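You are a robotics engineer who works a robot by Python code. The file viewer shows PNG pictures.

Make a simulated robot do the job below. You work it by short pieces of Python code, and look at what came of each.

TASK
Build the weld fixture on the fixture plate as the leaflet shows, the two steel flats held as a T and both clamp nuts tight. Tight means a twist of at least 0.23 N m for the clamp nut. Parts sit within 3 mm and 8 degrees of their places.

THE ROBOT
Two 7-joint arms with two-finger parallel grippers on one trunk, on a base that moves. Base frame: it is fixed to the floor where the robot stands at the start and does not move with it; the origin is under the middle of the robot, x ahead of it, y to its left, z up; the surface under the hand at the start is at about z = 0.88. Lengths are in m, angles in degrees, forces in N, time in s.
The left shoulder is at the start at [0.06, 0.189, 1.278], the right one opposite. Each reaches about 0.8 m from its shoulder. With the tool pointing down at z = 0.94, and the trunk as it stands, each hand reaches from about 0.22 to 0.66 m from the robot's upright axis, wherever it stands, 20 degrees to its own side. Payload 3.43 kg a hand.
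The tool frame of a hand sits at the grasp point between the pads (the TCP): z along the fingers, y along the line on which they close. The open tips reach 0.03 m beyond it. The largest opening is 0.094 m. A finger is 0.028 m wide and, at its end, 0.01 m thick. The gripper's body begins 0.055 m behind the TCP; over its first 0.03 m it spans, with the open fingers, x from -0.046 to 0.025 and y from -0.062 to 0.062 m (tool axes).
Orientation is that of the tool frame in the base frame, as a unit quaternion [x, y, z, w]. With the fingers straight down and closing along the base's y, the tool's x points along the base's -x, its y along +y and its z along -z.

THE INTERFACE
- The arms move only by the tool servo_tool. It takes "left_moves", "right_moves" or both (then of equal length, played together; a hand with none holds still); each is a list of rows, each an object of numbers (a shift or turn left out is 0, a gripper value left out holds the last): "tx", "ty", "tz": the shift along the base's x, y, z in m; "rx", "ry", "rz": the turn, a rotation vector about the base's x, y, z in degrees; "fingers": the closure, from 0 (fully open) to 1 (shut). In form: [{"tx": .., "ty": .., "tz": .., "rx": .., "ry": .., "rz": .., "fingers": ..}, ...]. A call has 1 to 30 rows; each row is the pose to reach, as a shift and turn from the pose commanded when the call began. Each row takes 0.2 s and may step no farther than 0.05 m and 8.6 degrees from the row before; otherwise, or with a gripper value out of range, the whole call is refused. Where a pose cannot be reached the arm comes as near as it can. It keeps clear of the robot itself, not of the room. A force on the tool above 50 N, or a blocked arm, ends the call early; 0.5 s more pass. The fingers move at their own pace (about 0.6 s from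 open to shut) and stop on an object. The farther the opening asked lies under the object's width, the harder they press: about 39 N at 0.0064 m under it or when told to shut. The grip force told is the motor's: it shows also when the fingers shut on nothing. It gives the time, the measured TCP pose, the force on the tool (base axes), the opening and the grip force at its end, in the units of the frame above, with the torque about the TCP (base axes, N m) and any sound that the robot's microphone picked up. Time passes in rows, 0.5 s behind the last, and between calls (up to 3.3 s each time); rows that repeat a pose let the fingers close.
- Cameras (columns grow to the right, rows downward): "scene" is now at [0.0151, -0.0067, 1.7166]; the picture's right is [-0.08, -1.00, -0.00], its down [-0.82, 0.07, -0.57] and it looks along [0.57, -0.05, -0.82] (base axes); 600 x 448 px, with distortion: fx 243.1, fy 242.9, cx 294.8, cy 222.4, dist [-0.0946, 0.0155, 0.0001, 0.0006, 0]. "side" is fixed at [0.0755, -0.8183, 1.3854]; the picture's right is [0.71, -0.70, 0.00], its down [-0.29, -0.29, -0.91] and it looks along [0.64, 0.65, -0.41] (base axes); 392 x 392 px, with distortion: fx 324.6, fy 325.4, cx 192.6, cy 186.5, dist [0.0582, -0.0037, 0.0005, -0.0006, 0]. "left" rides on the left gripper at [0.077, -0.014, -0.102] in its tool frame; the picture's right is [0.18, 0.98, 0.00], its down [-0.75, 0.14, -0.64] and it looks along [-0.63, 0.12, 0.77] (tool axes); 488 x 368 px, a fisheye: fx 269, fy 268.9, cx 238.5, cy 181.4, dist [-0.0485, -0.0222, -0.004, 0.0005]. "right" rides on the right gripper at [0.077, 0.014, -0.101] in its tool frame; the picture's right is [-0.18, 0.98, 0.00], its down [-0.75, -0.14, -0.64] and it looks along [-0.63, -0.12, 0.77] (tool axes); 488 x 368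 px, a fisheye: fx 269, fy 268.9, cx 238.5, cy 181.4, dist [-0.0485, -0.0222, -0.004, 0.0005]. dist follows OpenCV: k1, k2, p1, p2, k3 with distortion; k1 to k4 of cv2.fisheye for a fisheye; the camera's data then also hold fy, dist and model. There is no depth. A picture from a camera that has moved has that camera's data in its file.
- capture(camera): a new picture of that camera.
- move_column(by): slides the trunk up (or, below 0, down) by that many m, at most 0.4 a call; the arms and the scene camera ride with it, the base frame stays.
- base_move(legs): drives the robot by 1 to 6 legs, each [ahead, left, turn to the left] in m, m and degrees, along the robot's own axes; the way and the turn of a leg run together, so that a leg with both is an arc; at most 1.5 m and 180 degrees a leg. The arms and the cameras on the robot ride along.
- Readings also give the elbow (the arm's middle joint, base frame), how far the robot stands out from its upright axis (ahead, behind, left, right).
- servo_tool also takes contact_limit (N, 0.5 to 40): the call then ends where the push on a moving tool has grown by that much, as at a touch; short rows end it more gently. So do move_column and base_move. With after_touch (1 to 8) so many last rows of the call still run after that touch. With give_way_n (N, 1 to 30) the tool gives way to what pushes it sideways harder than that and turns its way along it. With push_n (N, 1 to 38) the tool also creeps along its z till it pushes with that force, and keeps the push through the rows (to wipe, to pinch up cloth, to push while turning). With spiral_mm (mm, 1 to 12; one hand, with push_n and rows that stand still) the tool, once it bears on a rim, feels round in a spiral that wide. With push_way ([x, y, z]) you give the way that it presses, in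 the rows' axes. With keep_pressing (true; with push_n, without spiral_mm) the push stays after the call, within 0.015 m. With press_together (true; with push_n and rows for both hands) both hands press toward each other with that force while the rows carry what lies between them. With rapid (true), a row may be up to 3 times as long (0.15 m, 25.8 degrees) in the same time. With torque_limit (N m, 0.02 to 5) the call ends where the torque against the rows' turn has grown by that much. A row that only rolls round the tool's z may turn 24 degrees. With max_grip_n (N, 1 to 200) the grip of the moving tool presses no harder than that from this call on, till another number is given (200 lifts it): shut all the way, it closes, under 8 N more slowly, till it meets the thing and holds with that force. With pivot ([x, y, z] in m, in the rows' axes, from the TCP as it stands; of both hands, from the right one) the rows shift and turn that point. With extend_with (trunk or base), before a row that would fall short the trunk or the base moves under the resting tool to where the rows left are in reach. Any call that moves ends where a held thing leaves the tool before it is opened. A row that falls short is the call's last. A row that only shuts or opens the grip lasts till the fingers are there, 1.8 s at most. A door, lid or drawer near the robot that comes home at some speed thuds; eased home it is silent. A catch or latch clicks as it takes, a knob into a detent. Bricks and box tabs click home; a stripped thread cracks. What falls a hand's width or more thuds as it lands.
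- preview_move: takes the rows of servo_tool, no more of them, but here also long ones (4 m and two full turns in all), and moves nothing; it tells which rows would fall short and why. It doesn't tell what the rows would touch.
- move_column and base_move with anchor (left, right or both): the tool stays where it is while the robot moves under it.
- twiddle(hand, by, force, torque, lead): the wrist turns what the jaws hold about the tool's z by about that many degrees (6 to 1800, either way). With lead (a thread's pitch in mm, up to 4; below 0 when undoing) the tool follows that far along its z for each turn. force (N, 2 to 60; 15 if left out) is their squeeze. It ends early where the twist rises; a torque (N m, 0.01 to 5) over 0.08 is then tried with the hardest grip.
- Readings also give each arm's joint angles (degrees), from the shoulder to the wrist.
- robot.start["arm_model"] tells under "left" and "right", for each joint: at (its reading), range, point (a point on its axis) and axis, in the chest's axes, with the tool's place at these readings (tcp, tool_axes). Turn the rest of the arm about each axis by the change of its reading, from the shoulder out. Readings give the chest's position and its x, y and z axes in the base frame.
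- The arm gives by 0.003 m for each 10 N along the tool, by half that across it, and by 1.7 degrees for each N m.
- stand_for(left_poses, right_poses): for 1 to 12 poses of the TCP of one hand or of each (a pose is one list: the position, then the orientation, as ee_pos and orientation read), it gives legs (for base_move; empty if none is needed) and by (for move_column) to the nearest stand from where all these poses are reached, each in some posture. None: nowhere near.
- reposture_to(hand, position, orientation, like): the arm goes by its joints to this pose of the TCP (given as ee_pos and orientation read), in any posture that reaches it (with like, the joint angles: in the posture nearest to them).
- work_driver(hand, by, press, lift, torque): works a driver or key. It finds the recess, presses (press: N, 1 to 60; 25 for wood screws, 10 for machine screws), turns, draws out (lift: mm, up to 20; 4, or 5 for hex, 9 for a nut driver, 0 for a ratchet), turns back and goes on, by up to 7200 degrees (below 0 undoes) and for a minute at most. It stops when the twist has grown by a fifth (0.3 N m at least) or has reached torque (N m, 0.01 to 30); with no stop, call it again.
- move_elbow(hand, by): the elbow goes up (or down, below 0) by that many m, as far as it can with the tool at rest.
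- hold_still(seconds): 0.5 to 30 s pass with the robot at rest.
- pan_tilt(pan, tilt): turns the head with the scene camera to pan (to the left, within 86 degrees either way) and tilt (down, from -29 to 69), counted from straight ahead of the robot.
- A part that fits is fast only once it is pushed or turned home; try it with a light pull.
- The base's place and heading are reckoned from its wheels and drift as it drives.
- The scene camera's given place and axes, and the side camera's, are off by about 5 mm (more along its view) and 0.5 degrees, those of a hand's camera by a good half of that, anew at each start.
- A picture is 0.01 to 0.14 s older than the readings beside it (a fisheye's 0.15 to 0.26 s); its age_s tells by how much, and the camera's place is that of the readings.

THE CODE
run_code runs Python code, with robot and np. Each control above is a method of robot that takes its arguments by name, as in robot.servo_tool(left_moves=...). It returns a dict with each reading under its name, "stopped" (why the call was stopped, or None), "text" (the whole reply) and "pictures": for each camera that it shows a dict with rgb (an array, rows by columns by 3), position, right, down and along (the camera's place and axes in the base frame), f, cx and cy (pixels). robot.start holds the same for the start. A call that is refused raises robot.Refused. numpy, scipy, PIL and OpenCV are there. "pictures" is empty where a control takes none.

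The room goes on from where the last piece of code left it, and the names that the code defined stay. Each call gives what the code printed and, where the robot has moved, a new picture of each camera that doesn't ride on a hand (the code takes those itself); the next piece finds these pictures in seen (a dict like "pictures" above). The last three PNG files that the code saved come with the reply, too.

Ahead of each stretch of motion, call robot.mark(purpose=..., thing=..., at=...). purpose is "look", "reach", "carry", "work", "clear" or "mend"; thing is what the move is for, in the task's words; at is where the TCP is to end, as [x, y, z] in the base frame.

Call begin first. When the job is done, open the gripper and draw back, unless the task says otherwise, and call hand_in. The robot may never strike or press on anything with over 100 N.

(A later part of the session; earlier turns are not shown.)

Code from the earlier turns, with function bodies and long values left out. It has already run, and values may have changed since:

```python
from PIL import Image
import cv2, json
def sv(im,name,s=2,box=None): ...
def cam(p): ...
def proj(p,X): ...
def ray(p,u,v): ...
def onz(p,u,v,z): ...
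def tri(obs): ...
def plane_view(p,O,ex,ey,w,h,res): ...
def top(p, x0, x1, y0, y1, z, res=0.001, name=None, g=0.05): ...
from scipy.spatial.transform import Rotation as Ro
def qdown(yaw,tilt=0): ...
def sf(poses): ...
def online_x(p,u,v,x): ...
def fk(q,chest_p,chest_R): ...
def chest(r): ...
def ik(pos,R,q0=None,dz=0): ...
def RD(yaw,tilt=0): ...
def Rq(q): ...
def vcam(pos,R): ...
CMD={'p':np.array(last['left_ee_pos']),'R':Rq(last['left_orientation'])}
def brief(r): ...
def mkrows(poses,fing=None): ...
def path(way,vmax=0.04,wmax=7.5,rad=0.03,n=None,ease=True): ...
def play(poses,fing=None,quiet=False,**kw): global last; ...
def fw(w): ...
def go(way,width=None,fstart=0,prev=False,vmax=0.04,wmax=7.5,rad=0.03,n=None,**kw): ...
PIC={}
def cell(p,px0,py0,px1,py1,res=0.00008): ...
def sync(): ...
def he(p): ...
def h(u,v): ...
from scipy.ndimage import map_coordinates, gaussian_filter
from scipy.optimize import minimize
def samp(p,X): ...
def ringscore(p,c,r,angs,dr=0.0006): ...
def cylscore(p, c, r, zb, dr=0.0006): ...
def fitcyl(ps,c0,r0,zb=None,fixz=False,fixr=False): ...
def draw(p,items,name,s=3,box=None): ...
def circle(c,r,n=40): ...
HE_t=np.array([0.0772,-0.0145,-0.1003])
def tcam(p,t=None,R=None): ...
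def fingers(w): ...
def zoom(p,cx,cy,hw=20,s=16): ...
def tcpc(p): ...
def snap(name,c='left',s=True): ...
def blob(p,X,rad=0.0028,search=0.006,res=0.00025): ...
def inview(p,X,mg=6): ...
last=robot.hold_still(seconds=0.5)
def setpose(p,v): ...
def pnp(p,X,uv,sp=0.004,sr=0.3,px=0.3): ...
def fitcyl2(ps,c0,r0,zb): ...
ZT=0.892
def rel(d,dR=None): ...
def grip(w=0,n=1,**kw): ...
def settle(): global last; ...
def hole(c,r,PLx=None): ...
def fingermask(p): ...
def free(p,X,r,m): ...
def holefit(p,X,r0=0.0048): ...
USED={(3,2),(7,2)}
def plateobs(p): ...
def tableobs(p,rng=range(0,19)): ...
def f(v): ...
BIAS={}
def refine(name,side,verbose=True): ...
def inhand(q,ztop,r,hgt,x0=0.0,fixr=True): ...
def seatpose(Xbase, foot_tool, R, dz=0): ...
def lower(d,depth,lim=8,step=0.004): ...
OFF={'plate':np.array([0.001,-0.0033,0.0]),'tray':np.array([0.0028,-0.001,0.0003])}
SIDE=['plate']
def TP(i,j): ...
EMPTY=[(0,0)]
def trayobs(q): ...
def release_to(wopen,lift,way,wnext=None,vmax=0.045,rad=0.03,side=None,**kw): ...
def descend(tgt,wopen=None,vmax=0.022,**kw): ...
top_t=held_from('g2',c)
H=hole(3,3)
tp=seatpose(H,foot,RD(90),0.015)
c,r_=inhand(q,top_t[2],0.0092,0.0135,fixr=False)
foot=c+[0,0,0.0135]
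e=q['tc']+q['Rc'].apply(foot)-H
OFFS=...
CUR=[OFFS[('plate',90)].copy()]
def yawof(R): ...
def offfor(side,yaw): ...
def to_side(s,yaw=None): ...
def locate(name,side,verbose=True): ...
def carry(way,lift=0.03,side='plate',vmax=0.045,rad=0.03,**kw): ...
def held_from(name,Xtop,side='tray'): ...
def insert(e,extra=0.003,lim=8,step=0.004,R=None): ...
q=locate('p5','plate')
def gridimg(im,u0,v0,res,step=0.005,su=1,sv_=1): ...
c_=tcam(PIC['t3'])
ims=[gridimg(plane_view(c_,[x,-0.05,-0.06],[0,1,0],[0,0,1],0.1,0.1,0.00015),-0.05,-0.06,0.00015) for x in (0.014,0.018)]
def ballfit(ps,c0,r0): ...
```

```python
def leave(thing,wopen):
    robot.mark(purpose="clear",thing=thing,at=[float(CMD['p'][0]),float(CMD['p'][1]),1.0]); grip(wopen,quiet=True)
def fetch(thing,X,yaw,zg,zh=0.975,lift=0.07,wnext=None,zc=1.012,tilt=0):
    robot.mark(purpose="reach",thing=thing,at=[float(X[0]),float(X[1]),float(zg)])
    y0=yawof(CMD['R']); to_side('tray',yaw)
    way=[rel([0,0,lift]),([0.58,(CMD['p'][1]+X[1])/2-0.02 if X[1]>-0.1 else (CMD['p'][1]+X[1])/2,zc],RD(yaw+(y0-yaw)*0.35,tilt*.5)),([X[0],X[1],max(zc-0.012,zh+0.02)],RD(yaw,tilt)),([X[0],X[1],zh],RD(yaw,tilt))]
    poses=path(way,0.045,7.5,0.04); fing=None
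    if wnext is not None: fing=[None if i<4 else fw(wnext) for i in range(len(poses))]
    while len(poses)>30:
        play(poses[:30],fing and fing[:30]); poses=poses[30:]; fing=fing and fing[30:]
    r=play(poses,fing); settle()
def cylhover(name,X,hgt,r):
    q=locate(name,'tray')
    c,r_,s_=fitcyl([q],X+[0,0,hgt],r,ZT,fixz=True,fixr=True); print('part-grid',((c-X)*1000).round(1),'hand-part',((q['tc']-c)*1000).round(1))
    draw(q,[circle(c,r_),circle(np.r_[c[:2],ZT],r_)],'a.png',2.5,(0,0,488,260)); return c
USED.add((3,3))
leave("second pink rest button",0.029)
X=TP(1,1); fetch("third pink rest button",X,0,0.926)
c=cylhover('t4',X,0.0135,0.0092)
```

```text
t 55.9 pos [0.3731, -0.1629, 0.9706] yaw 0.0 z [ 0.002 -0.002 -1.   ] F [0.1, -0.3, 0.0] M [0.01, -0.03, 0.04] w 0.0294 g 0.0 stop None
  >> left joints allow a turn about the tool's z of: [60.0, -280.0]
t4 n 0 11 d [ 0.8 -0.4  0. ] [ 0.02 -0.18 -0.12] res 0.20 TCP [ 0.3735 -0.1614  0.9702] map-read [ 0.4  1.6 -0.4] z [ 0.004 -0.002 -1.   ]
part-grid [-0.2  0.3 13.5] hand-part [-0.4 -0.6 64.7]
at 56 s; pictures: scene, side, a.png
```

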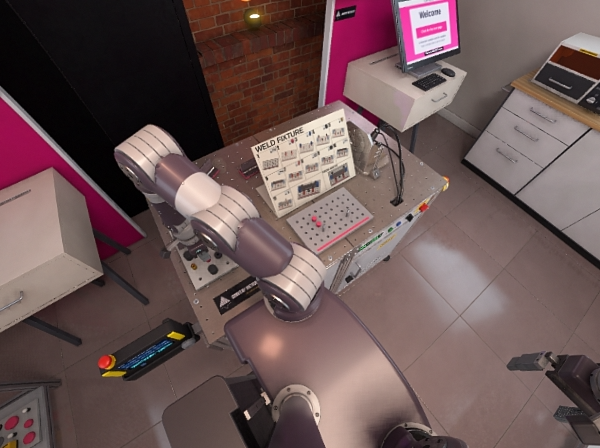

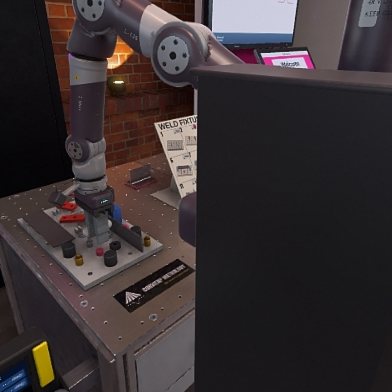

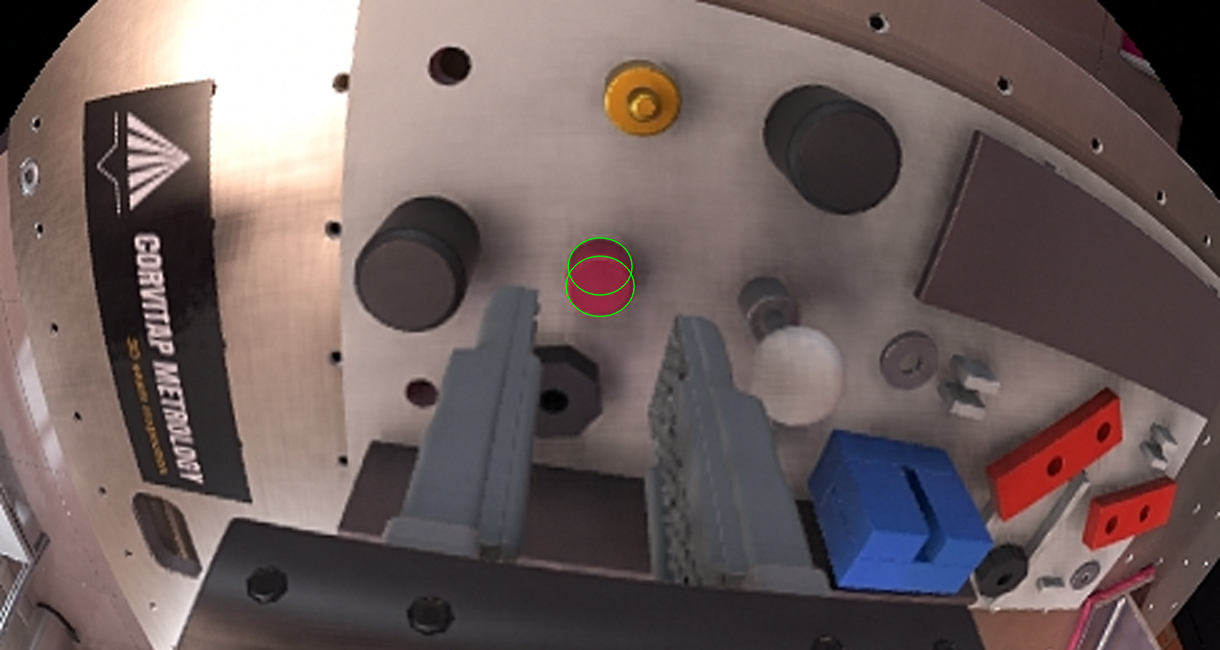

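```python
def peek(name,side,verbose=True):
    p0,R0=CMD['p'].copy(),CMD['R']; c0=CUR[0].copy(); o=dict(OFFS)
    g=locate(name,side,verbose); CMD['p'],CMD['R']=p0,R0; CUR[0]=c0; OFFS.clear(); OFFS.update(o); return g
def take_place(thing,tag,c,hgt,r,yaw,zg,wopen,cr,yawp=90,zc=1.015,hov=0.015,slot=None,side_in=(0,0.003),lift=0.085):
    descend(([c[0],c[1],zg],RD(yaw)),wopen)
    grip(0)
    g=peek(tag+'g','tray'); top_t=g['Rc'].inv().apply(np.array(c)-g['tc']); print('top in tool',(top_t*1000).round(1))
    if abs(last['left_gripper_width']-2*r)>0.004: print('odd width'); return
    H=hole(*cr); robot.mark(purpose="carry",thing=thing,at=[float(H[0]),float(H[1]),float(zg+0.003)])
    foot=np.array([top_t[0],0.0005,top_t[2]+hgt]); tp=seatpose(H,foot,RD(yawp),hov)
    carry([([0.58,(c[1]+H[1])/2-0.01,zc],RD(yaw+(yawp-yaw)*0.4)),([tp[0][0]+side_in[0],tp[0][1]+side_in[1],zc-0.005],RD(yawp)),tp],lift=lift)
    if slot: EMPTY.append(slot)
    settle(); q=locate(tag+'h','plate')
    cc,r_=inhand(q,top_t[2],r,hgt,x0=top_t[0],fixr=False); print('in hand',(cc*1000).round(1),round(r_*1000,2)); foot=cc+[0,0,hgt]
    e=q['tc']+q['Rc'].apply(foot)-H; print('foot-hole',(e*1000).round(1))
    i1=draw(q,[circle(H,0.005),circle(q['tc']+q['Rc'].apply(foot),r),circle(q['tc']+q['Rc'].apply(cc),r)],None,4,(150,40,340,220))
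    Image.fromarray(i1).save('a.png')
    ST.update(e=e,foot=foot,H=H,cr=cr)
    if np.linalg.norm(cc[:2]-[top_t[0],0.0005])>0.0013 or np.linalg.norm(e[:2])>0.006: print('check'); return
    insert(e)
    q=peek(tag+'s','plate'); print('foot-hole',((q['tc']+q['Rc'].apply(foot)-H)*1000).round(1))
    i2=draw(q,[circle(H,r),circle(H+[0,0,hgt],r)],None,4,(150,40,340,220)); Image.fromarray(np.hstack([i1,i2])).save('a.png')
    USED.add(cr)
ST={}
take_place("third pink rest button",'r3',c,0.0135,0.0092,0,ZT+0.0345,0.028,(7,4),slot=(1,1))
```

```text
t 57.6 pos [0.3739, -0.1621, 0.9289] yaw 0.1 z [-0.008 -0.    -1.   ] F [0.4, 0.0, -0.9] M [-0.03, 0.02, 0.02] w 0.0282 g 0.1 stop None
  >> left joints allow a turn about the tool's z of: [60.0, -280.0]
t 58.1 pos [0.3737, -0.1624, 0.9288] yaw -0.0 z [-0.006  0.    -1.   ] F [0.4, -0.7, -0.3] M [0.01, -0.01, 0.02] w 0.0174 g 39.2 stop None
  >> left joints allow a turn about the tool's z of: [60.0, -280.0]
r3g n 0 6 d [-0.5  0.8 -1.8] [ 0.16 -0.34  0.01] res 0.46 TCP [ 0.3736 -0.1607  0.9273] map-read [-0.1  1.7 -1.5] z [-0.002  0.004 -1.   ]
top in tool [-0.4 -0.1 21.8]
t 62.9 pos [0.9154, -0.2383, 0.9439] yaw 89.9 z [ 0.001 -0.01  -1.   ] F [0.6, -0.7, -0.1] M [0.03, -0.03, 0.02] w 0.0174 g 38.9 stop None
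  >> left joints allow a turn about the tool's z of: [230.0, -110.0]
r3h n 27 8 d [ 0.5 -4.9 -0.6] [ 0.18  0.14 -0.05] res 0.13 TCP [ 0.9165 -0.2417  0.9442] map-read [ 1.  -3.5  0.2] z [-0.002 -0.005 -1.   ]
in hand [ 0.   0.8 21.8] 8.99
foot-hole [ 1.1 -1.  14.3]
insert: sank 1.7 of 14.3 F [0.5, -0.8, -0.4] M [0.01, -0.03, -0.01] stopped True []
r3s n 27 9 d [ 2.7 -5.3 -0.8] [ 0.15  0.19 -0.03] res 0.11 TCP [ 0.9159 -0.2413  0.9413] map-read [ 2.6 -3.3 -1. ] z [-0.004 -0.006 -1.   ]
foot-hole [ 0.4 -0.6 11.4]
at 65 s; pictures: scene, side, a.png
```

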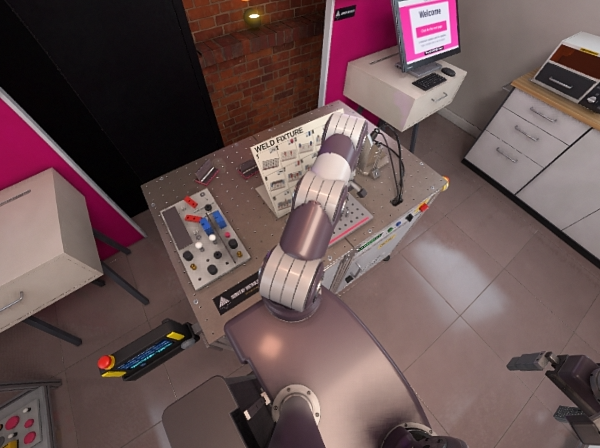

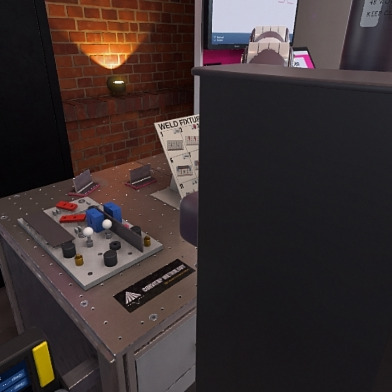

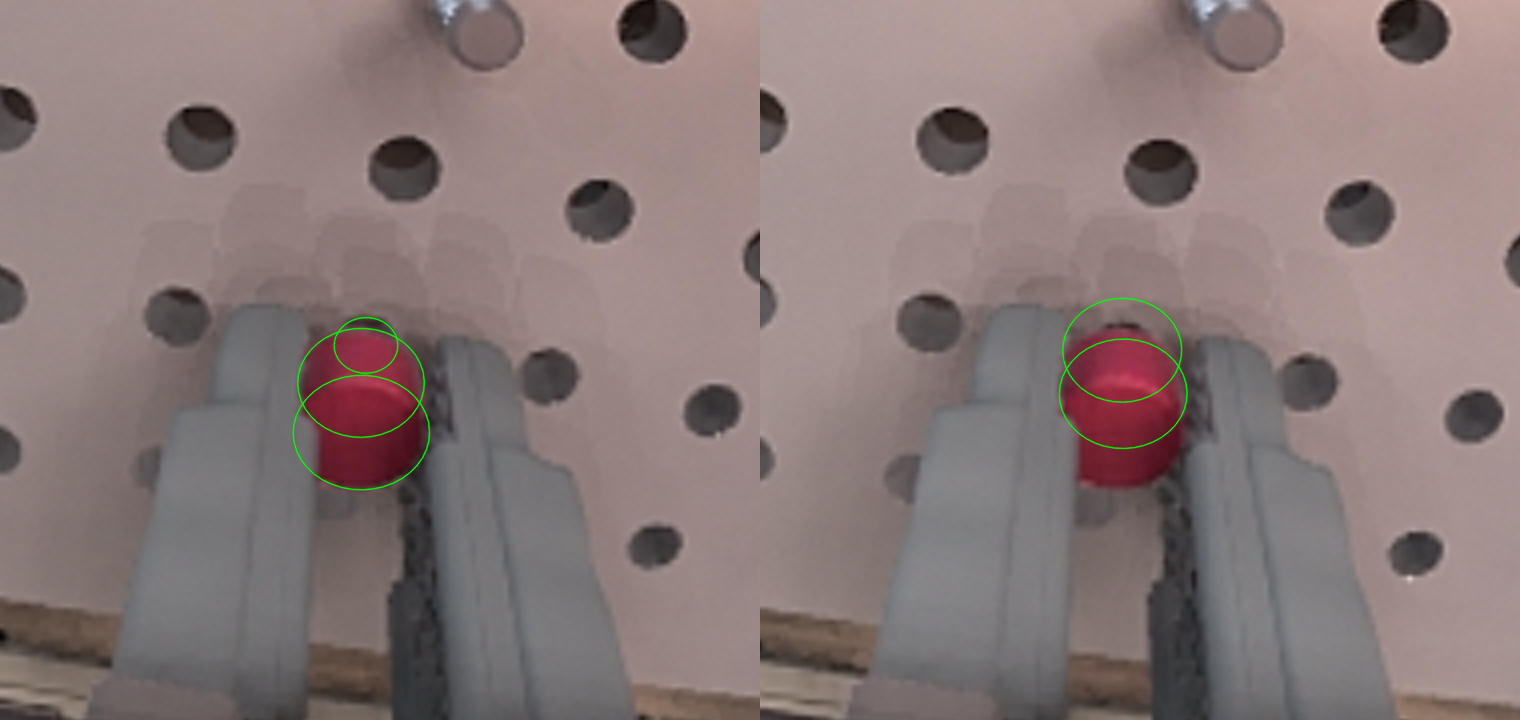

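```python
def feel(d=(0,0),mm=2,push=8):
    t=rel([d[0],d[1],0]); z0=last['left_ee_pos'][2]
    r=play([t,t],push_n=push,spiral_mm=mm); CMD['p']=CMD['p']+CUR[0]
    print('sank %.1f'%((z0-r['left_ee_pos'][2])*1000)); return r
feel()
q=peek('r3s2','plate'); H=ST['H'];foot=ST['foot']; print('foot-hole',((q['tc']+q['Rc'].apply(foot)-H)*1000).round(1))
draw(q,[circle(H,0.0092),circle(H+[0,0,0.0135],0.0092)],'a.png',4,(150,40,340,220));
```

```text
t 67.6 pos [0.9144, -0.2376, 0.9318] yaw 90.4 z [-0.007 -0.016 -1.   ] F [-1.4, -1.2, 1.6] M [-0.05, 0.06, -0.02] w 0.0174 g 38.5 stop stopped in row 2 (left hand): it sank and bears again, or is held from two sides; the commanded pose is now the measured one
  >> left joints allow a turn about the tool's z of: [230.0, -110.0]
  >> the left tool went since the first touch: [0.0004, 0.0, -0.0104]
  >> stopped in row 2 (left hand): it sank and bears again, or is held from two sides; the commanded pose is now the measured one
sank 10.5
r3s2 n 26 6 d [ 1.7 -4.7 -0.8] [ 0.35 -0.08 -0.05] res 0.10 TCP [ 0.9157 -0.2411  0.9305] map-read [ 1.3 -3.5 -1.3] z [-0.009 -0.008 -1.   ]
foot-hole [ 0.  -0.4  0.6]
at 68 s; pictures: scene, side, a.png
```

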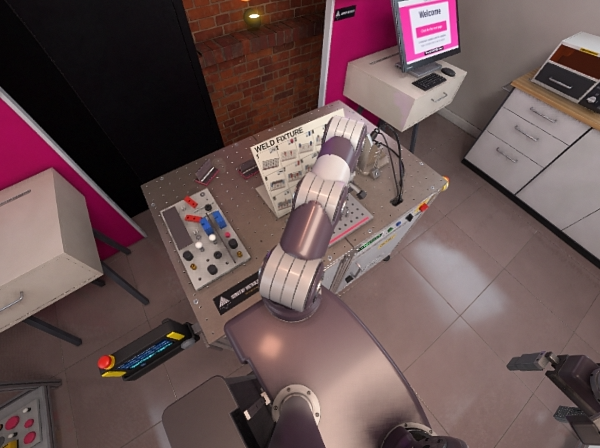

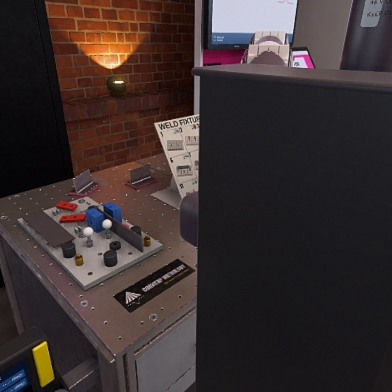

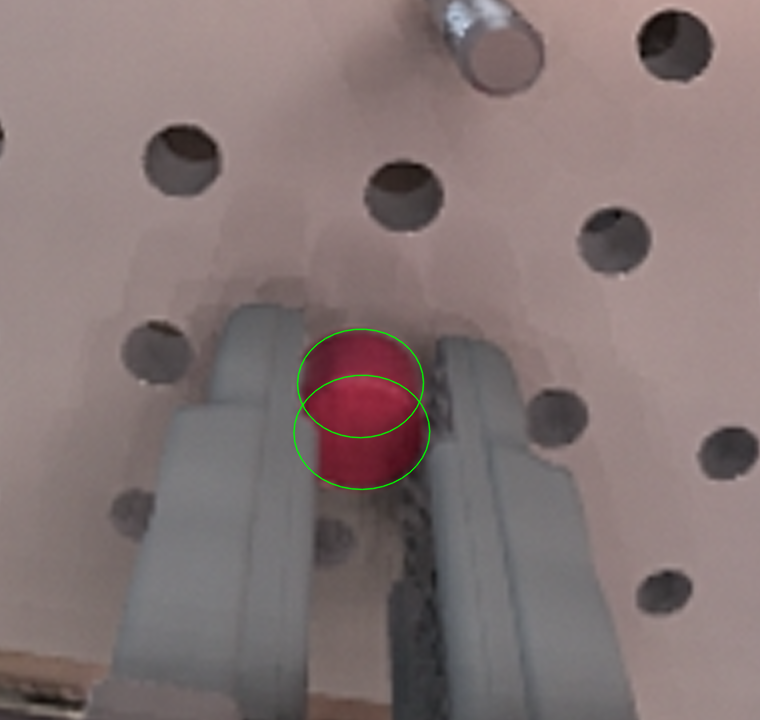

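```python
_ins=insert
def insert(e,extra=0.003,lim=8,step=0.004,R=None,auto=True):
    d=_ins(e,extra,lim,step,R)
    if auto and d<-0.004 and last['stopped']:
        feel()
    return d
leave("third pink rest button",0.029)
X=TP(3,2); fetch("fourth pink rest button",X,180,0.926,zh=0.985)
c=cylhover('t5',X,0.0135,0.0092); print(last['left_joint angles'])
```

```text
t 72.5 pos [0.4804, -0.1087, 0.9842] yaw -180.0 z [-0.002  0.002 -1.   ] F [-0.1, -0.3, -0.4] M [-0.02, 0.03, -0.01] w 0.0292 g 0.0 stop None
  >> left joints allow a turn about the tool's z of: [260.0, -90.0]
t5 n 0 13 d [ 3.1 -0.1  0.5] [-0.04 -0.07 -0.16] res 0.13 TCP [ 0.4842 -0.1078  0.9841] map-read [ 3.8  1.1 -0.2] z [-0.003 -0.    -1.   ]
part-grid [ 0.1  0.3 13.5] hand-part [ 2.1  2.8 78.6]
[95.7, 50.5, 6.2, 105.3, -0.4, 17.8, 84.4]
at 73 s; pictures: scene, side, a.png
```

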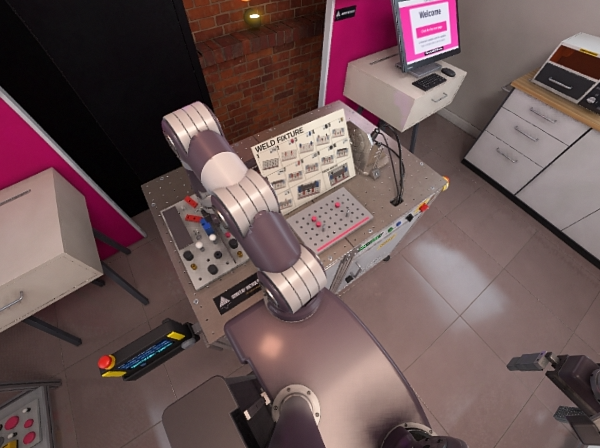

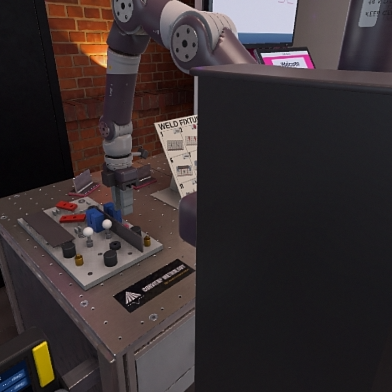

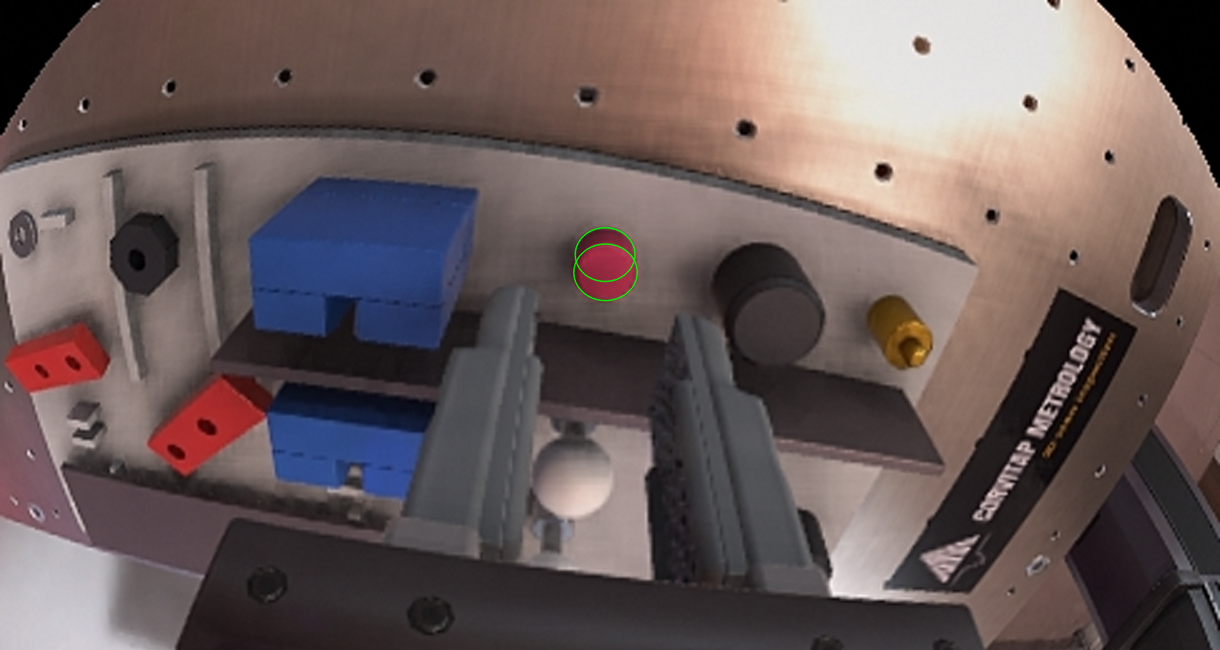

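```python
take_place("fourth pink rest button",'r4',c,0.0135,0.0092,180,ZT+0.0345,0.028,(7,3),slot=(3,2),hov=0.017,lift=0.08)
```

```text
t 74.1 pos [0.4778, -0.1122, 0.9258] yaw -180.0 z [ 0.  0. -1.] F [0.5, -0.7, -0.1] M [-0.01, 0.01, -0.02] w 0.0283 g 0.1 stop None
  >> left joints allow a turn about the tool's z of: [260.0, -90.0]
t 74.7 pos [0.4778, -0.1126, 0.9262] yaw 180.0 z [ 0.004  0.006 -1.   ] F [1.1, 0.9, -0.1] M [0.03, 0.02, -0.02] w 0.0172 g 39.1 stop None
  >> left joints allow a turn about the tool's z of: [260.0, -90.0]
r4g n 0 9 d [ 4.2 -0.2  0.5] [-0.04 -0.04 -0.09] res 0.09 TCP [ 0.4827 -0.1114  0.9265] map-read [4.9 1.2 0.3] z [ 0.003  0.005 -1.   ]
top in tool [-0.7 -0.7 21. ]
t 79.7 pos [0.9111, -0.2686, 0.9484] yaw 90.3 z [ 0.006  0.006 -1.   ] F [0.1, 0.0, 0.2] M [0.02, 0.0, 0.0] w 0.0172 g 38.6 stop None
  >> left joints allow a turn about the tool's z of: [230.0, -110.0]
r4h n 26 12 d [ 1.8 -4.6 -0.6] [ 0.29  0.08 -0.08] res 0.13 TCP [ 0.9125 -0.2722  0.9483] map-read [ 1.6 -3.8  0.1] z [ 0.002  0.01  -1.   ]
in hand [-0.9  0.5 21. ] 9.02
foot-hole [-2.5  0.1 19.1]
insert: sank 8.8 of 19.1 F [-1.0, 1.4, 0.4] M [0.0, 0.02, -0.02] stopped True []
t 85.3 pos [0.9146, -0.2678, 0.9289] yaw 90.2 z [-0.004 -0.004 -1.   ] F [-1.8, -1.1, 0.4] M [0.01, 0.08, -0.04] w 0.0172 g 39.1 stop stopped in row 2 (left hand): it sank and bears again, or is held from two sides; the commanded pose is now the measured one
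  >> left joints allow a turn about the tool's z of: [230.0, -110.0]
  >> the left tool went since the first touch: [0.0, 0.001, -0.0105]
  >> stopped in row 2 (left hand): it sank and bears again, or is held from two sides; the commanded pose is now the measured one
sank 10.5
r4s n 24 7 d [ 1.3 -3.9 -1.3] [ 0.13  0.23 -0.11] res 0.17 TCP [ 0.9156 -0.2716  0.9285] map-read [ 1.  -3.8 -0.4] z [-0.007  0.    -1.   ]
foot-hole [ 0.3  0.2 -0.7]
at 85 s; pictures: scene, side, a.png
```

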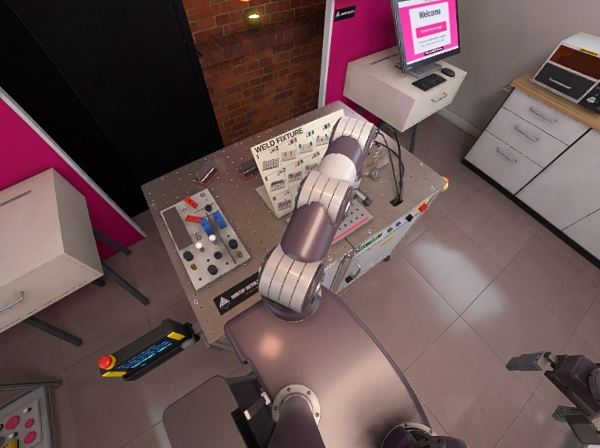

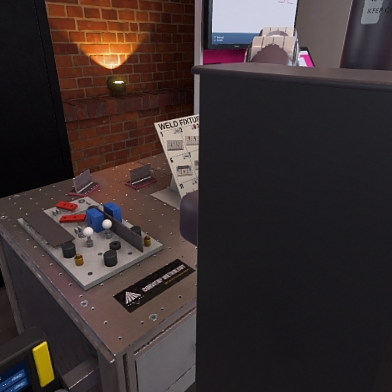

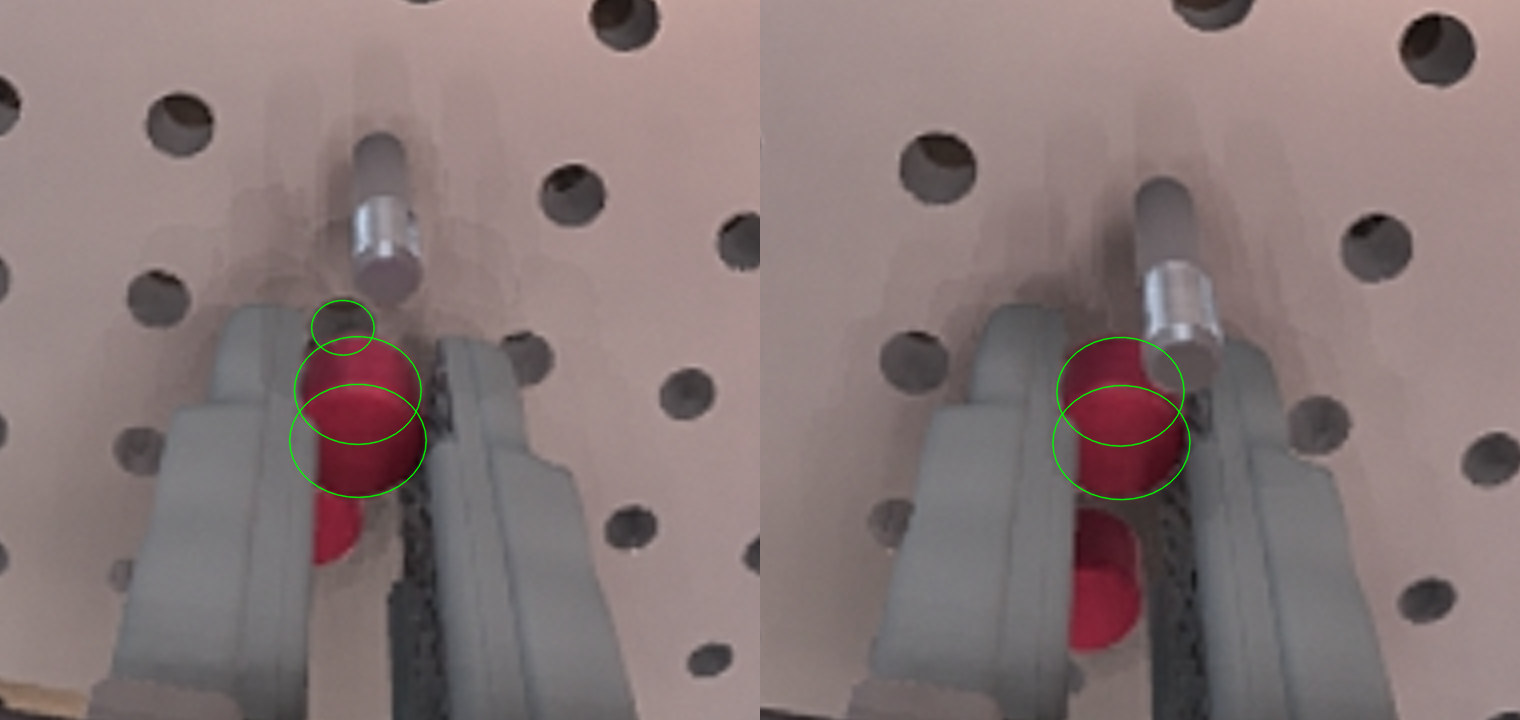

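```python
ks=[k for k in PIC if k.endswith('r') and 'tc' in PIC[k] and k[:-1] in ('t3','t4','t5','g2','r3g','r4g','g1d')]
A=[];B=[]
for k in ks:
    q=PIC[k]; Rm=q['Rc'].as_matrix(); o=q['tc']-q['tcp']
    A+= [np.r_[1,0,Rm[0,:2]],np.r_[0,1,Rm[1,:2]]]; B+=[o[0],o[1]]
    print(k,round(yawof(q['Rc'])),(o*1000).round(1),np.degrees((q['R'].inv()*q['Rc']).as_rotvec()).round(2))
sol=np.linalg.lstsq(np.array(A),np.array(B),rcond=None)[0]; print((sol*1000).round(2))
dT=np.array([-0.0022,0.0005,0.0037]); HE_t=HE_t-dT
for k in list(OFFS): OFFS[k]=OFFS[k]+RD(k[1]).apply(dT)
CUR[0]=CUR[0]+CMD['R'].apply(dT); CMD['p']=CMD['p']+CMD['R'].apply(dT)
print({k:(v*1000).round(1) for k,v in OFFS.items()})
def box(c,sx,sy,z0,z1,a=0):
    Rz=Ro.from_euler('z',a,degrees=True); L=[]
    cs=[(-1,-1),(1,-1),(1,1),(-1,1),(-1,-1)]
    pt=lambda u,v,z: np.r_[c[0],c[1],0]+Rz.apply([u*sx/2,v*sy/2,0])+[0,0,z]
    for z in(z0,z1):
        for k in range(4): L.append(np.linspace(pt(*cs[k],z),pt(*cs[k+1],z),8))
    for k in range(4): L.append(np.linspace(pt(*cs[k],z0),pt(*cs[k],z1),6))
    return L
def h25(u,v): return (u/2.5-0.3,v/2.5-0.3)
for n,o in [('B2 top -x -y',[(PIC['t5r'],*h25(441,347)),(PIC['t1r'],*h(355,349))]),('B2 top +x -y',[(PIC['t5r'],*h25(448,265)),(PIC['t1r'],*h(303,345))]),('B2 top +x +y',[(PIC['t5r'],*h25(249,238)),(PIC['t1r'],*h(304,413))]),('B2 top -x +y',[(PIC['t5r'],*h25(254,328)),(PIC['t1r'],*h(348,417))])]:
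    X,e=tri(o); print(n,X.round(4),e)
print(onz(PIC['t5r'],*h25(478,188),ZT),onz(PIC['t5r'],*h25(319,177),ZT),onz(PIC['t4r'],*h25(833,430),ZT))
top(PIC['t5r'],0.39,0.52,-0.09,0.02,0.947,0.0002,'a.png',0.01); top(PIC['t1r'],0.39,0.52,-0.09,0.02,0.947,0.0002,'b.png',0.01); top(PIC['t3r'],0.39,0.52,-0.09,0.02,0.947,0.0002,'c.png',0.01)
Image.fromarray(np.vstack([np.hstack([np.array(Image.open(f)) for f in('a.png','b.png')]),np.hstack([np.array(Image.open('c.png')),top(PIC['t4r'],0.39,0.52,-0.09,0.02,0.947,0.0002,None,0.01)])])).save('a.png')
import os; os.remove('b.png'); os.remove('c.png')
```

```text
g1dr 90 [ 3.  -1.   0.6] [-0.07 -0.1   0.17]
t3r 0 [-0.4  0.7  1.5] [-0.08  0.06  0.03]
g2r 0 [-0.2  0.8  0.4] [-0.07 -0.06  0.02]
t4r 0 [ 0.4  1.6 -0.4] [ 0.01 -0.1   0.13]
r3gr 0 [-0.1  1.7 -1.5] [-0.24 -0.26 -0.1 ]
t5r 180 [ 3.8  1.1 -0.2] [-0.13 -0.05  0.12]
r4gr 180 [4.9 1.2 0.3] [-0.07 -0.07  0.16]
[ 2.28  1.21  2.25 -0.08]
{('plate', 90): array([ 0.9, -1.3, -3.5]), ('tray', 90): array([ 2.3,  1.2, -3.4]), ('tray', 0): array([ 2.3,  1.7, -3.4]), ('tray', -180): array([ 1.6,  0.6, -3.9])}
B2 top -x -y [ 0.4681 -0.0693  0.9373] [array([-0.6,  0.5]), array([-0.2, -0.4])]
B2 top +x -y [ 0.4957 -0.0713  0.9437] [array([ 0.7, -0.6]), array([0.2, 0.4])]
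B2 top +x +y [ 0.4977 -0.0186  0.9438] [array([-0.4,  0.3]), array([-0.1, -0.2])]
B2 top -x +y [ 0.4702 -0.0173  0.941 ] [array([ 0.3, -0.3]), array([0.1, 0.2])]
[ 0.49787244 -0.06937037  0.892     ] [ 0.49725244 -0.01797264  0.892     ] [ 0.41713297 -0.06890826  0.892     ]
at 85 s; pictures: a.png
```

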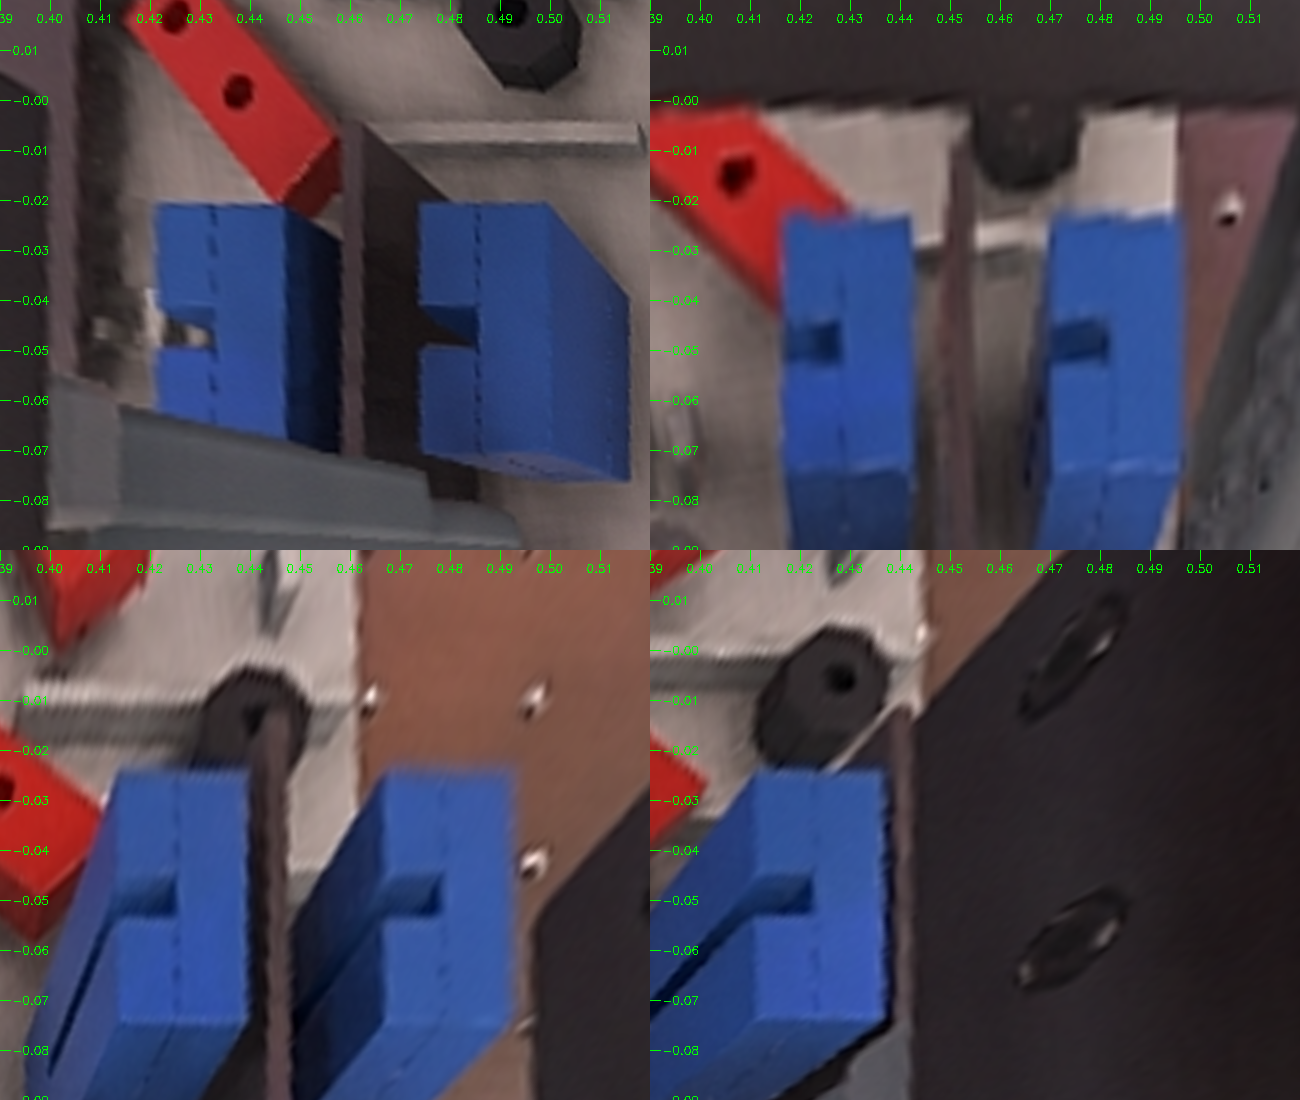

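```python
def segscore(p,segs,dp=0.7,n=14,m=None):
    tot=0;cnt=0
    if '_f' not in p: p['_f']=p['rgb'].astype(np.float32)
    S=np.array(segs); t=np.linspace(0.08,0.92,n)[None,:,None]
    X=S[:,0][:,None]*(1-t)+S[:,1][:,None]*t; d=(S[:,1]-S[:,0])[:,None]*0.01
    uv=proj(p,X); tg=proj(p,X+d)-uv; tg/=np.linalg.norm(tg,axis=-1,keepdims=True)+1e-9; nr=np.stack([-tg[...,1],tg[...,0]],-1)
    g=lambda w:np.stack([map_coordinates(p['_f'][...,c],[w[...,1],w[...,0]],order=1,mode='nearest') for c in range(3)],-1)
    s=np.sqrt(np.linalg.norm(g(uv+nr*dp)-g(uv-nr*dp),axis=-1))
    if m is not None: s=s*m
    return s.mean()
def vismask(p,segs,n=14):
    S=np.array(segs); t=np.linspace(0.08,0.92,n)[None,:,None]; X=S[:,0][:,None]*(1-t)+S[:,1][:,None]*t
    uv=proj(p,X); fm=fingermask(p); iu=np.clip(uv.round().astype(int),0,[487,367])
    ok=(uv[...,0]>2)&(uv[...,0]<485)&(uv[...,1]>2)&(uv[...,1]<203+(uv[...,0]-92)*0.115)&(np.hypot(uv[...,0]-238.5,uv[...,1]-181.4)<258)
    return ok&(fm[iu[...,1],iu[...,0]]==0)
def fitmodel(ps,model,v0,scale,dps=(2,1.2,0.7),usemask=True):
    v0=np.array(v0,float); scale=np.array(scale,float); x=np.zeros(len(v0))
    ms=[vismask(p,model(v0,p)) if usemask else None for p in ps]
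    for dp in dps:
        f=lambda x:-sum(segscore(p,model(v0+x*scale,p),dp,m=m) for p,m in zip(ps,ms))
        x=minimize(f,x,method='Powell',options=dict(xtol=0.02,ftol=1e-4),bounds=[(xx-2,xx+2) for xx in x]).x
        x=minimize(f,x,method='Nelder-Mead',options=dict(initial_simplex=x+np.vstack([np.zeros(len(x)),np.eye(len(x))*0.4]),xatol=0.02,fatol=1e-3)).x
    return v0+x*scale
def poly(pts,c,a,z,closed=True):
    Rz=Ro.from_euler('z',a,degrees=True); Q=[np.r_[c[0],c[1],z]+Rz.apply([u,v,0]) for u,v in pts]
    return [(Q[i],Q[(i+1)%len(Q)]) for i in range(len(Q) if closed else len(Q)-1)]
def blocktop(c,a,z,sx,sy,sw,sd):
    return poly([(-sx/2,-sy/2),(sx/2,-sy/2),(sx/2,0),(sx/2,sy/2),(-sx/2,sy/2),(-sx/2,sw/2),(-sx/2+sd,sw/2),(-sx/2+sd,-sw/2),(-sx/2,-sw/2)],c,a,z)
def segl(segs): return [np.linspace(a,b,8) for a,b in segs]
def mdl(v,p): return blocktop(v[0:2],0,v[4],*v[5:9])+blocktop(v[2:4],0,v[4],*v[5:9])
ps=[PIC[k] for k in('t5r','t1r','t3r','t4r')]
v=fitmodel(ps,mdl,[0.4295,-0.0435,0.4835,-0.0435,0.941,0.027,0.052,0.008,0.012],[0.001]*9); print(v.round(4)); BLK=v
Image.fromarray(np.vstack([np.hstack([draw(ps[0],segl(mdl(v,0)),None,5,(80,60,210,210)),draw(ps[1],segl(mdl(v,0)),None,5,(130,90,260,240))]),np.hstack([draw(ps[2],segl(mdl(v,0)),None,5,(340,110,470,260)),draw(ps[3],segl(mdl(v,0)),None,5,(300,110,430,260))])])).save('a.png')
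```

```text
[ 0.4294 -0.0438  0.4844 -0.0435  0.9422  0.0271  0.0516  0.0081  0.0121]
at 85 s; pictures: a.png
```

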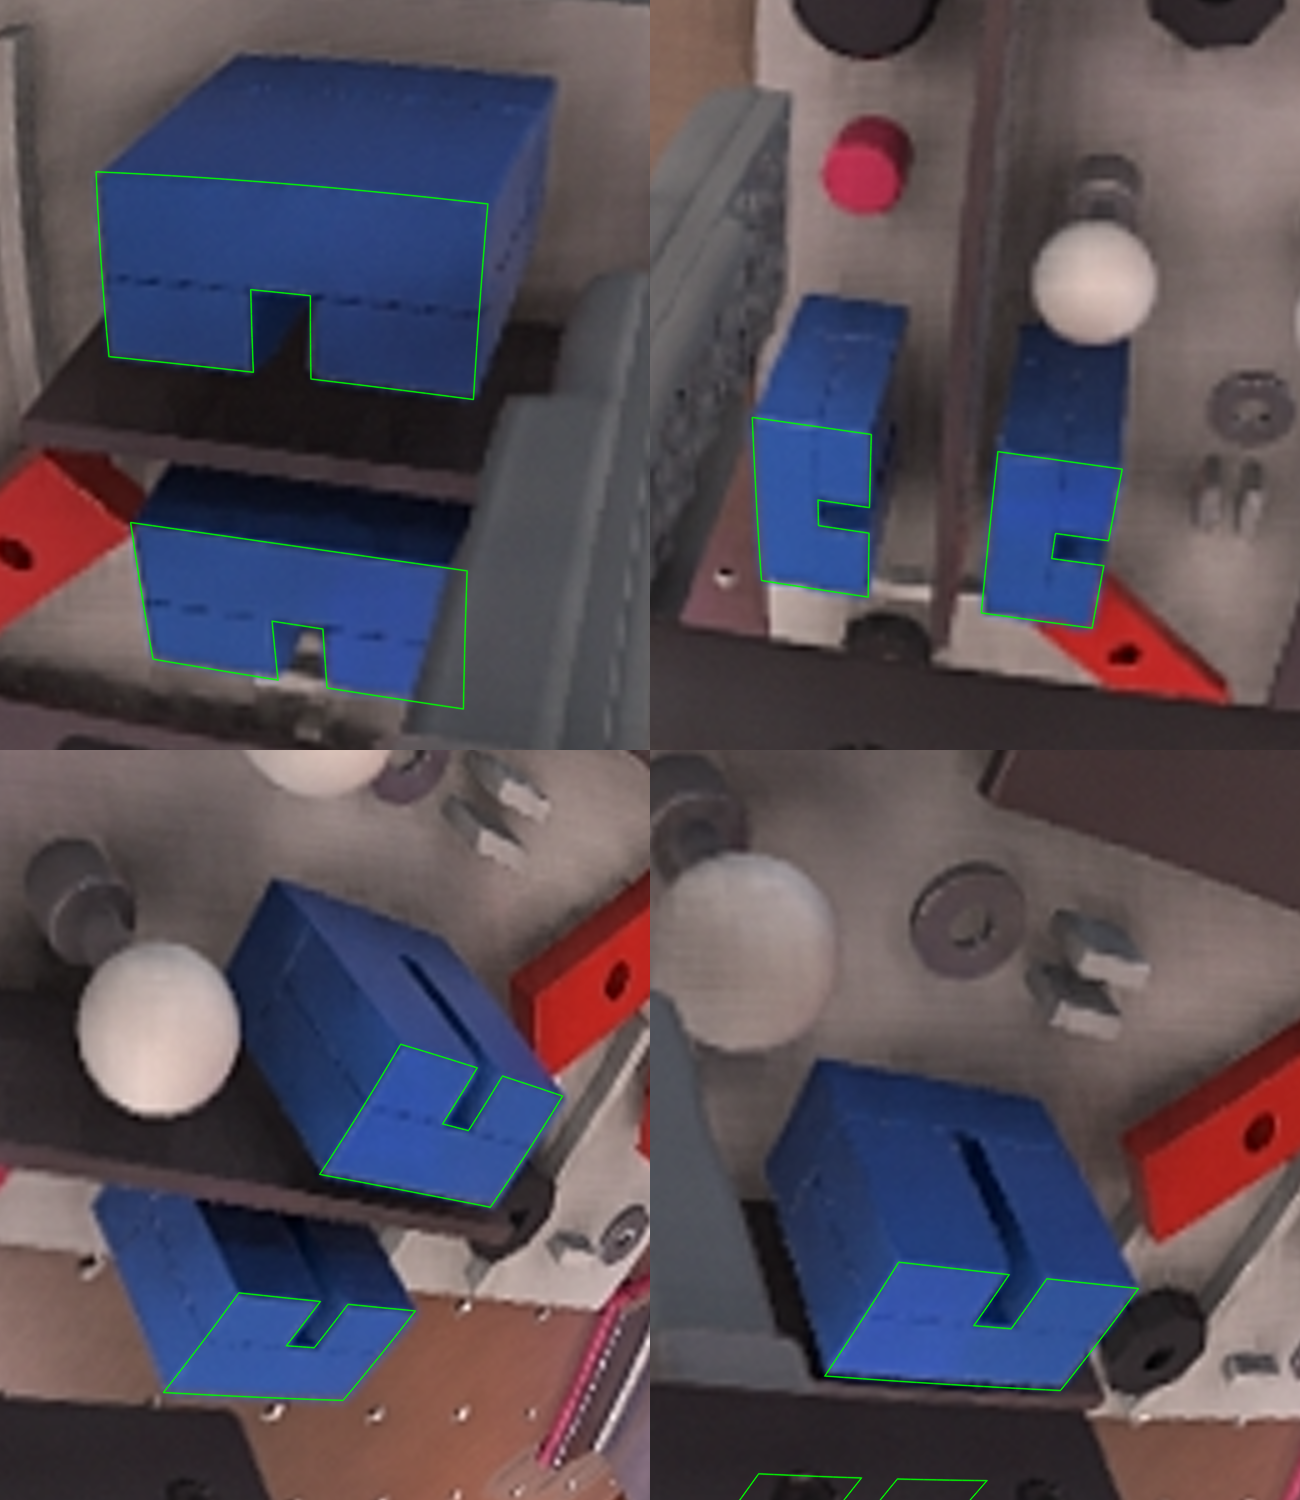

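```python
leave("fourth pink rest button",0.029)
X=np.r_[BLK[2:4],ZT]; fetch("blue slotted block",X,180,0.950,zh=0.995,wnext=0.066,zc=1.018)
q=locate('b1','tray')
def mdlB(v,p): return blocktop(v[0:2],v[2],BLK[4],*BLK[5:9])
v=fitmodel([q],mdlB,[BLK[2],BLK[3],0],[0.001,0.001,1]); print(v.round(4))
draw(q,segl(mdlB(v,q)),'a.png',2.5,(0,0,488,260));
```

```text
t 90.4 pos [0.4836, -0.0451, 0.9967] yaw -180.0 z [-0.002  0.004 -1.   ] F [-0.2, 0.4, -0.5] M [0.0, 0.02, -0.02] w 0.0663 g 0.1 stop None
  >> left joints allow a turn about the tool's z of: [250.0, -80.0]
b1 n 0 18 d [ 4.7 -0.2 -0.3] [ 0.03  0.11 -0.03] res 0.10 TCP [ 0.4864 -0.0443  0.9942] map-read [ 2.8  0.7 -2.4] z [-0.007  0.004 -1.   ]
[ 0.4843 -0.0439  0.489 ]
at 91 s; pictures: scene, side, a.png
```

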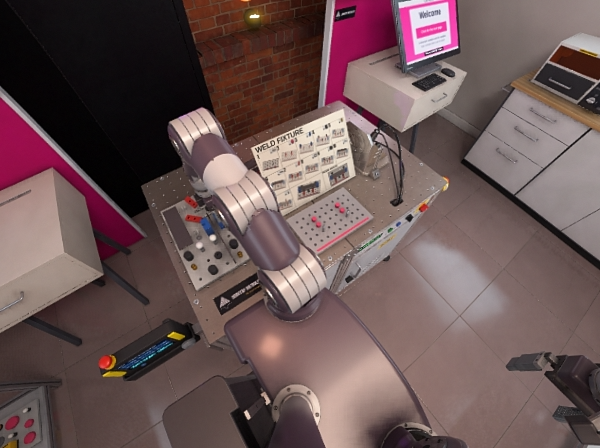

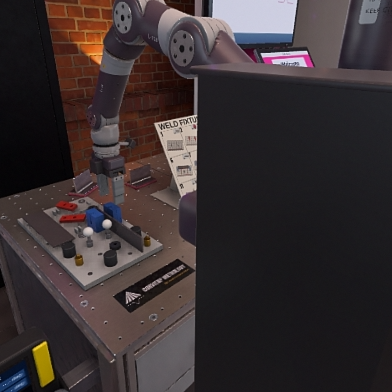

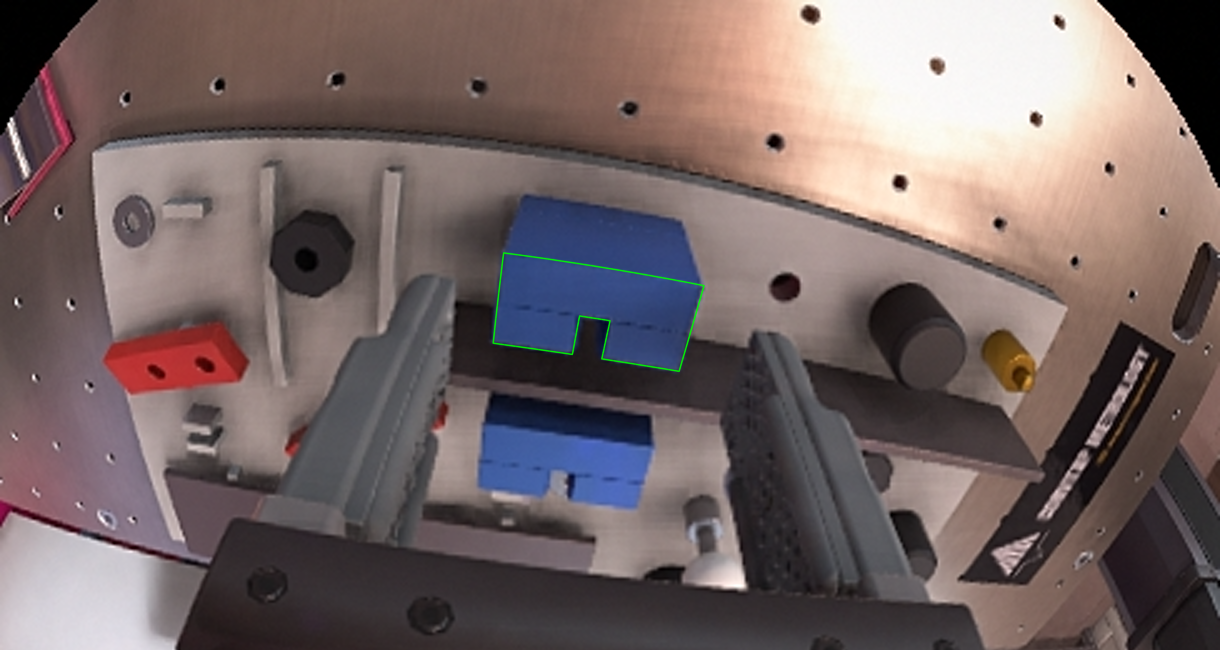

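```python
descend(([v[0],v[1],0.947],RD(180)),0.064)
grip(0)
g=peek('b1g','tray'); vb=fitmodel([g],mdlB,v,[0.001,0.001,1]); print(vb.round(4))
Btop=g['Rc'].inv().apply(np.r_[vb[:2],BLK[4]]-g['tc']); print('top in tool',(Btop*1000).round(1))
robot.mark(purpose="carry",thing="blue slotted block",at=[0.7346,-0.256,0.95])
play([rel([0,0,z]) for z in (0.005,0.014,0.032,0.052,0.06)]); settle()
q=peek('b1l','tray')
i1=draw(g,segl(mdlB(vb,q)),None,3,(110,30,390,240)); i2=top(q,0.45,0.52,-0.09,0.0,ZT,0.09/630,None,0.01)
Image.fromarray(np.hstack([i1,i2[:630]])).save('a.png'); sv(q,'b.png',2.5,(0,0,488,260))
for y in(-0.0585,-0.0435,-0.0285): print(holefit(q,np.array([0.483,y,ZT]),0.005))
```

```text
t 92.1 pos [0.4816, -0.0438, 0.9493] yaw -179.9 z [ 0.004 -0.002 -1.   ] F [-0.3, 0.3, -0.9] M [-0.02, -0.02, 0.0] w 0.0646 g 0.0 stop None
  >> left joints allow a turn about the tool's z of: [250.0, -80.0]
t 93.2 pos [0.4816, -0.0434, 0.9498] yaw -179.9 z [ 0.004  0.    -1.   ] F [1.1, -0.8, 0.8] M [0.01, -0.04, -0.04] w 0.0518 g 39.6 stop None
  >> left joints allow a turn about the tool's z of: [250.0, -80.0]
b1g n 0 13 d [5.5 0.2 0.7] [ 0.14  0.14 -0.2 ] res 0.08 TCP [ 0.4845 -0.0431  0.9467] map-read [ 2.9  0.3 -3.1] z [-0.     0.001 -1.   ]
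[ 0.4845 -0.0435  0.4097]
top in tool [-0.   0.4  4.4]
t 94.6 pos [0.4813, -0.0444, 1.0108] yaw -179.8 z [ 0.004  0.    -1.   ] F [0.0, 0.3, -1.3] M [0.01, -0.03, -0.01] w 0.0518 g 39.0 stop None
  >> left joints allow a turn about the tool's z of: [250.0, -80.0]
b1l n 0 18 d [ 5.6 -0.7  0.9] [-0.03  0.22 -0.08] res 0.12 TCP [ 0.4844 -0.0437  1.0072] map-read [ 3.   1.1 -3.4] z [-0.001 -0.001 -1.   ]
(array([ 0.4856061 , -0.05848757,  0.892     ]), np.float64(0.005581497725717309), np.float64(0.00020012059363639783))
None
(array([ 0.4856738 , -0.02881226,  0.892     ]), np.float64(0.0056154664763565995), np.float64(0.00023812094318690388))
at 95 s; pictures: scene, side, a.png, b.png
```

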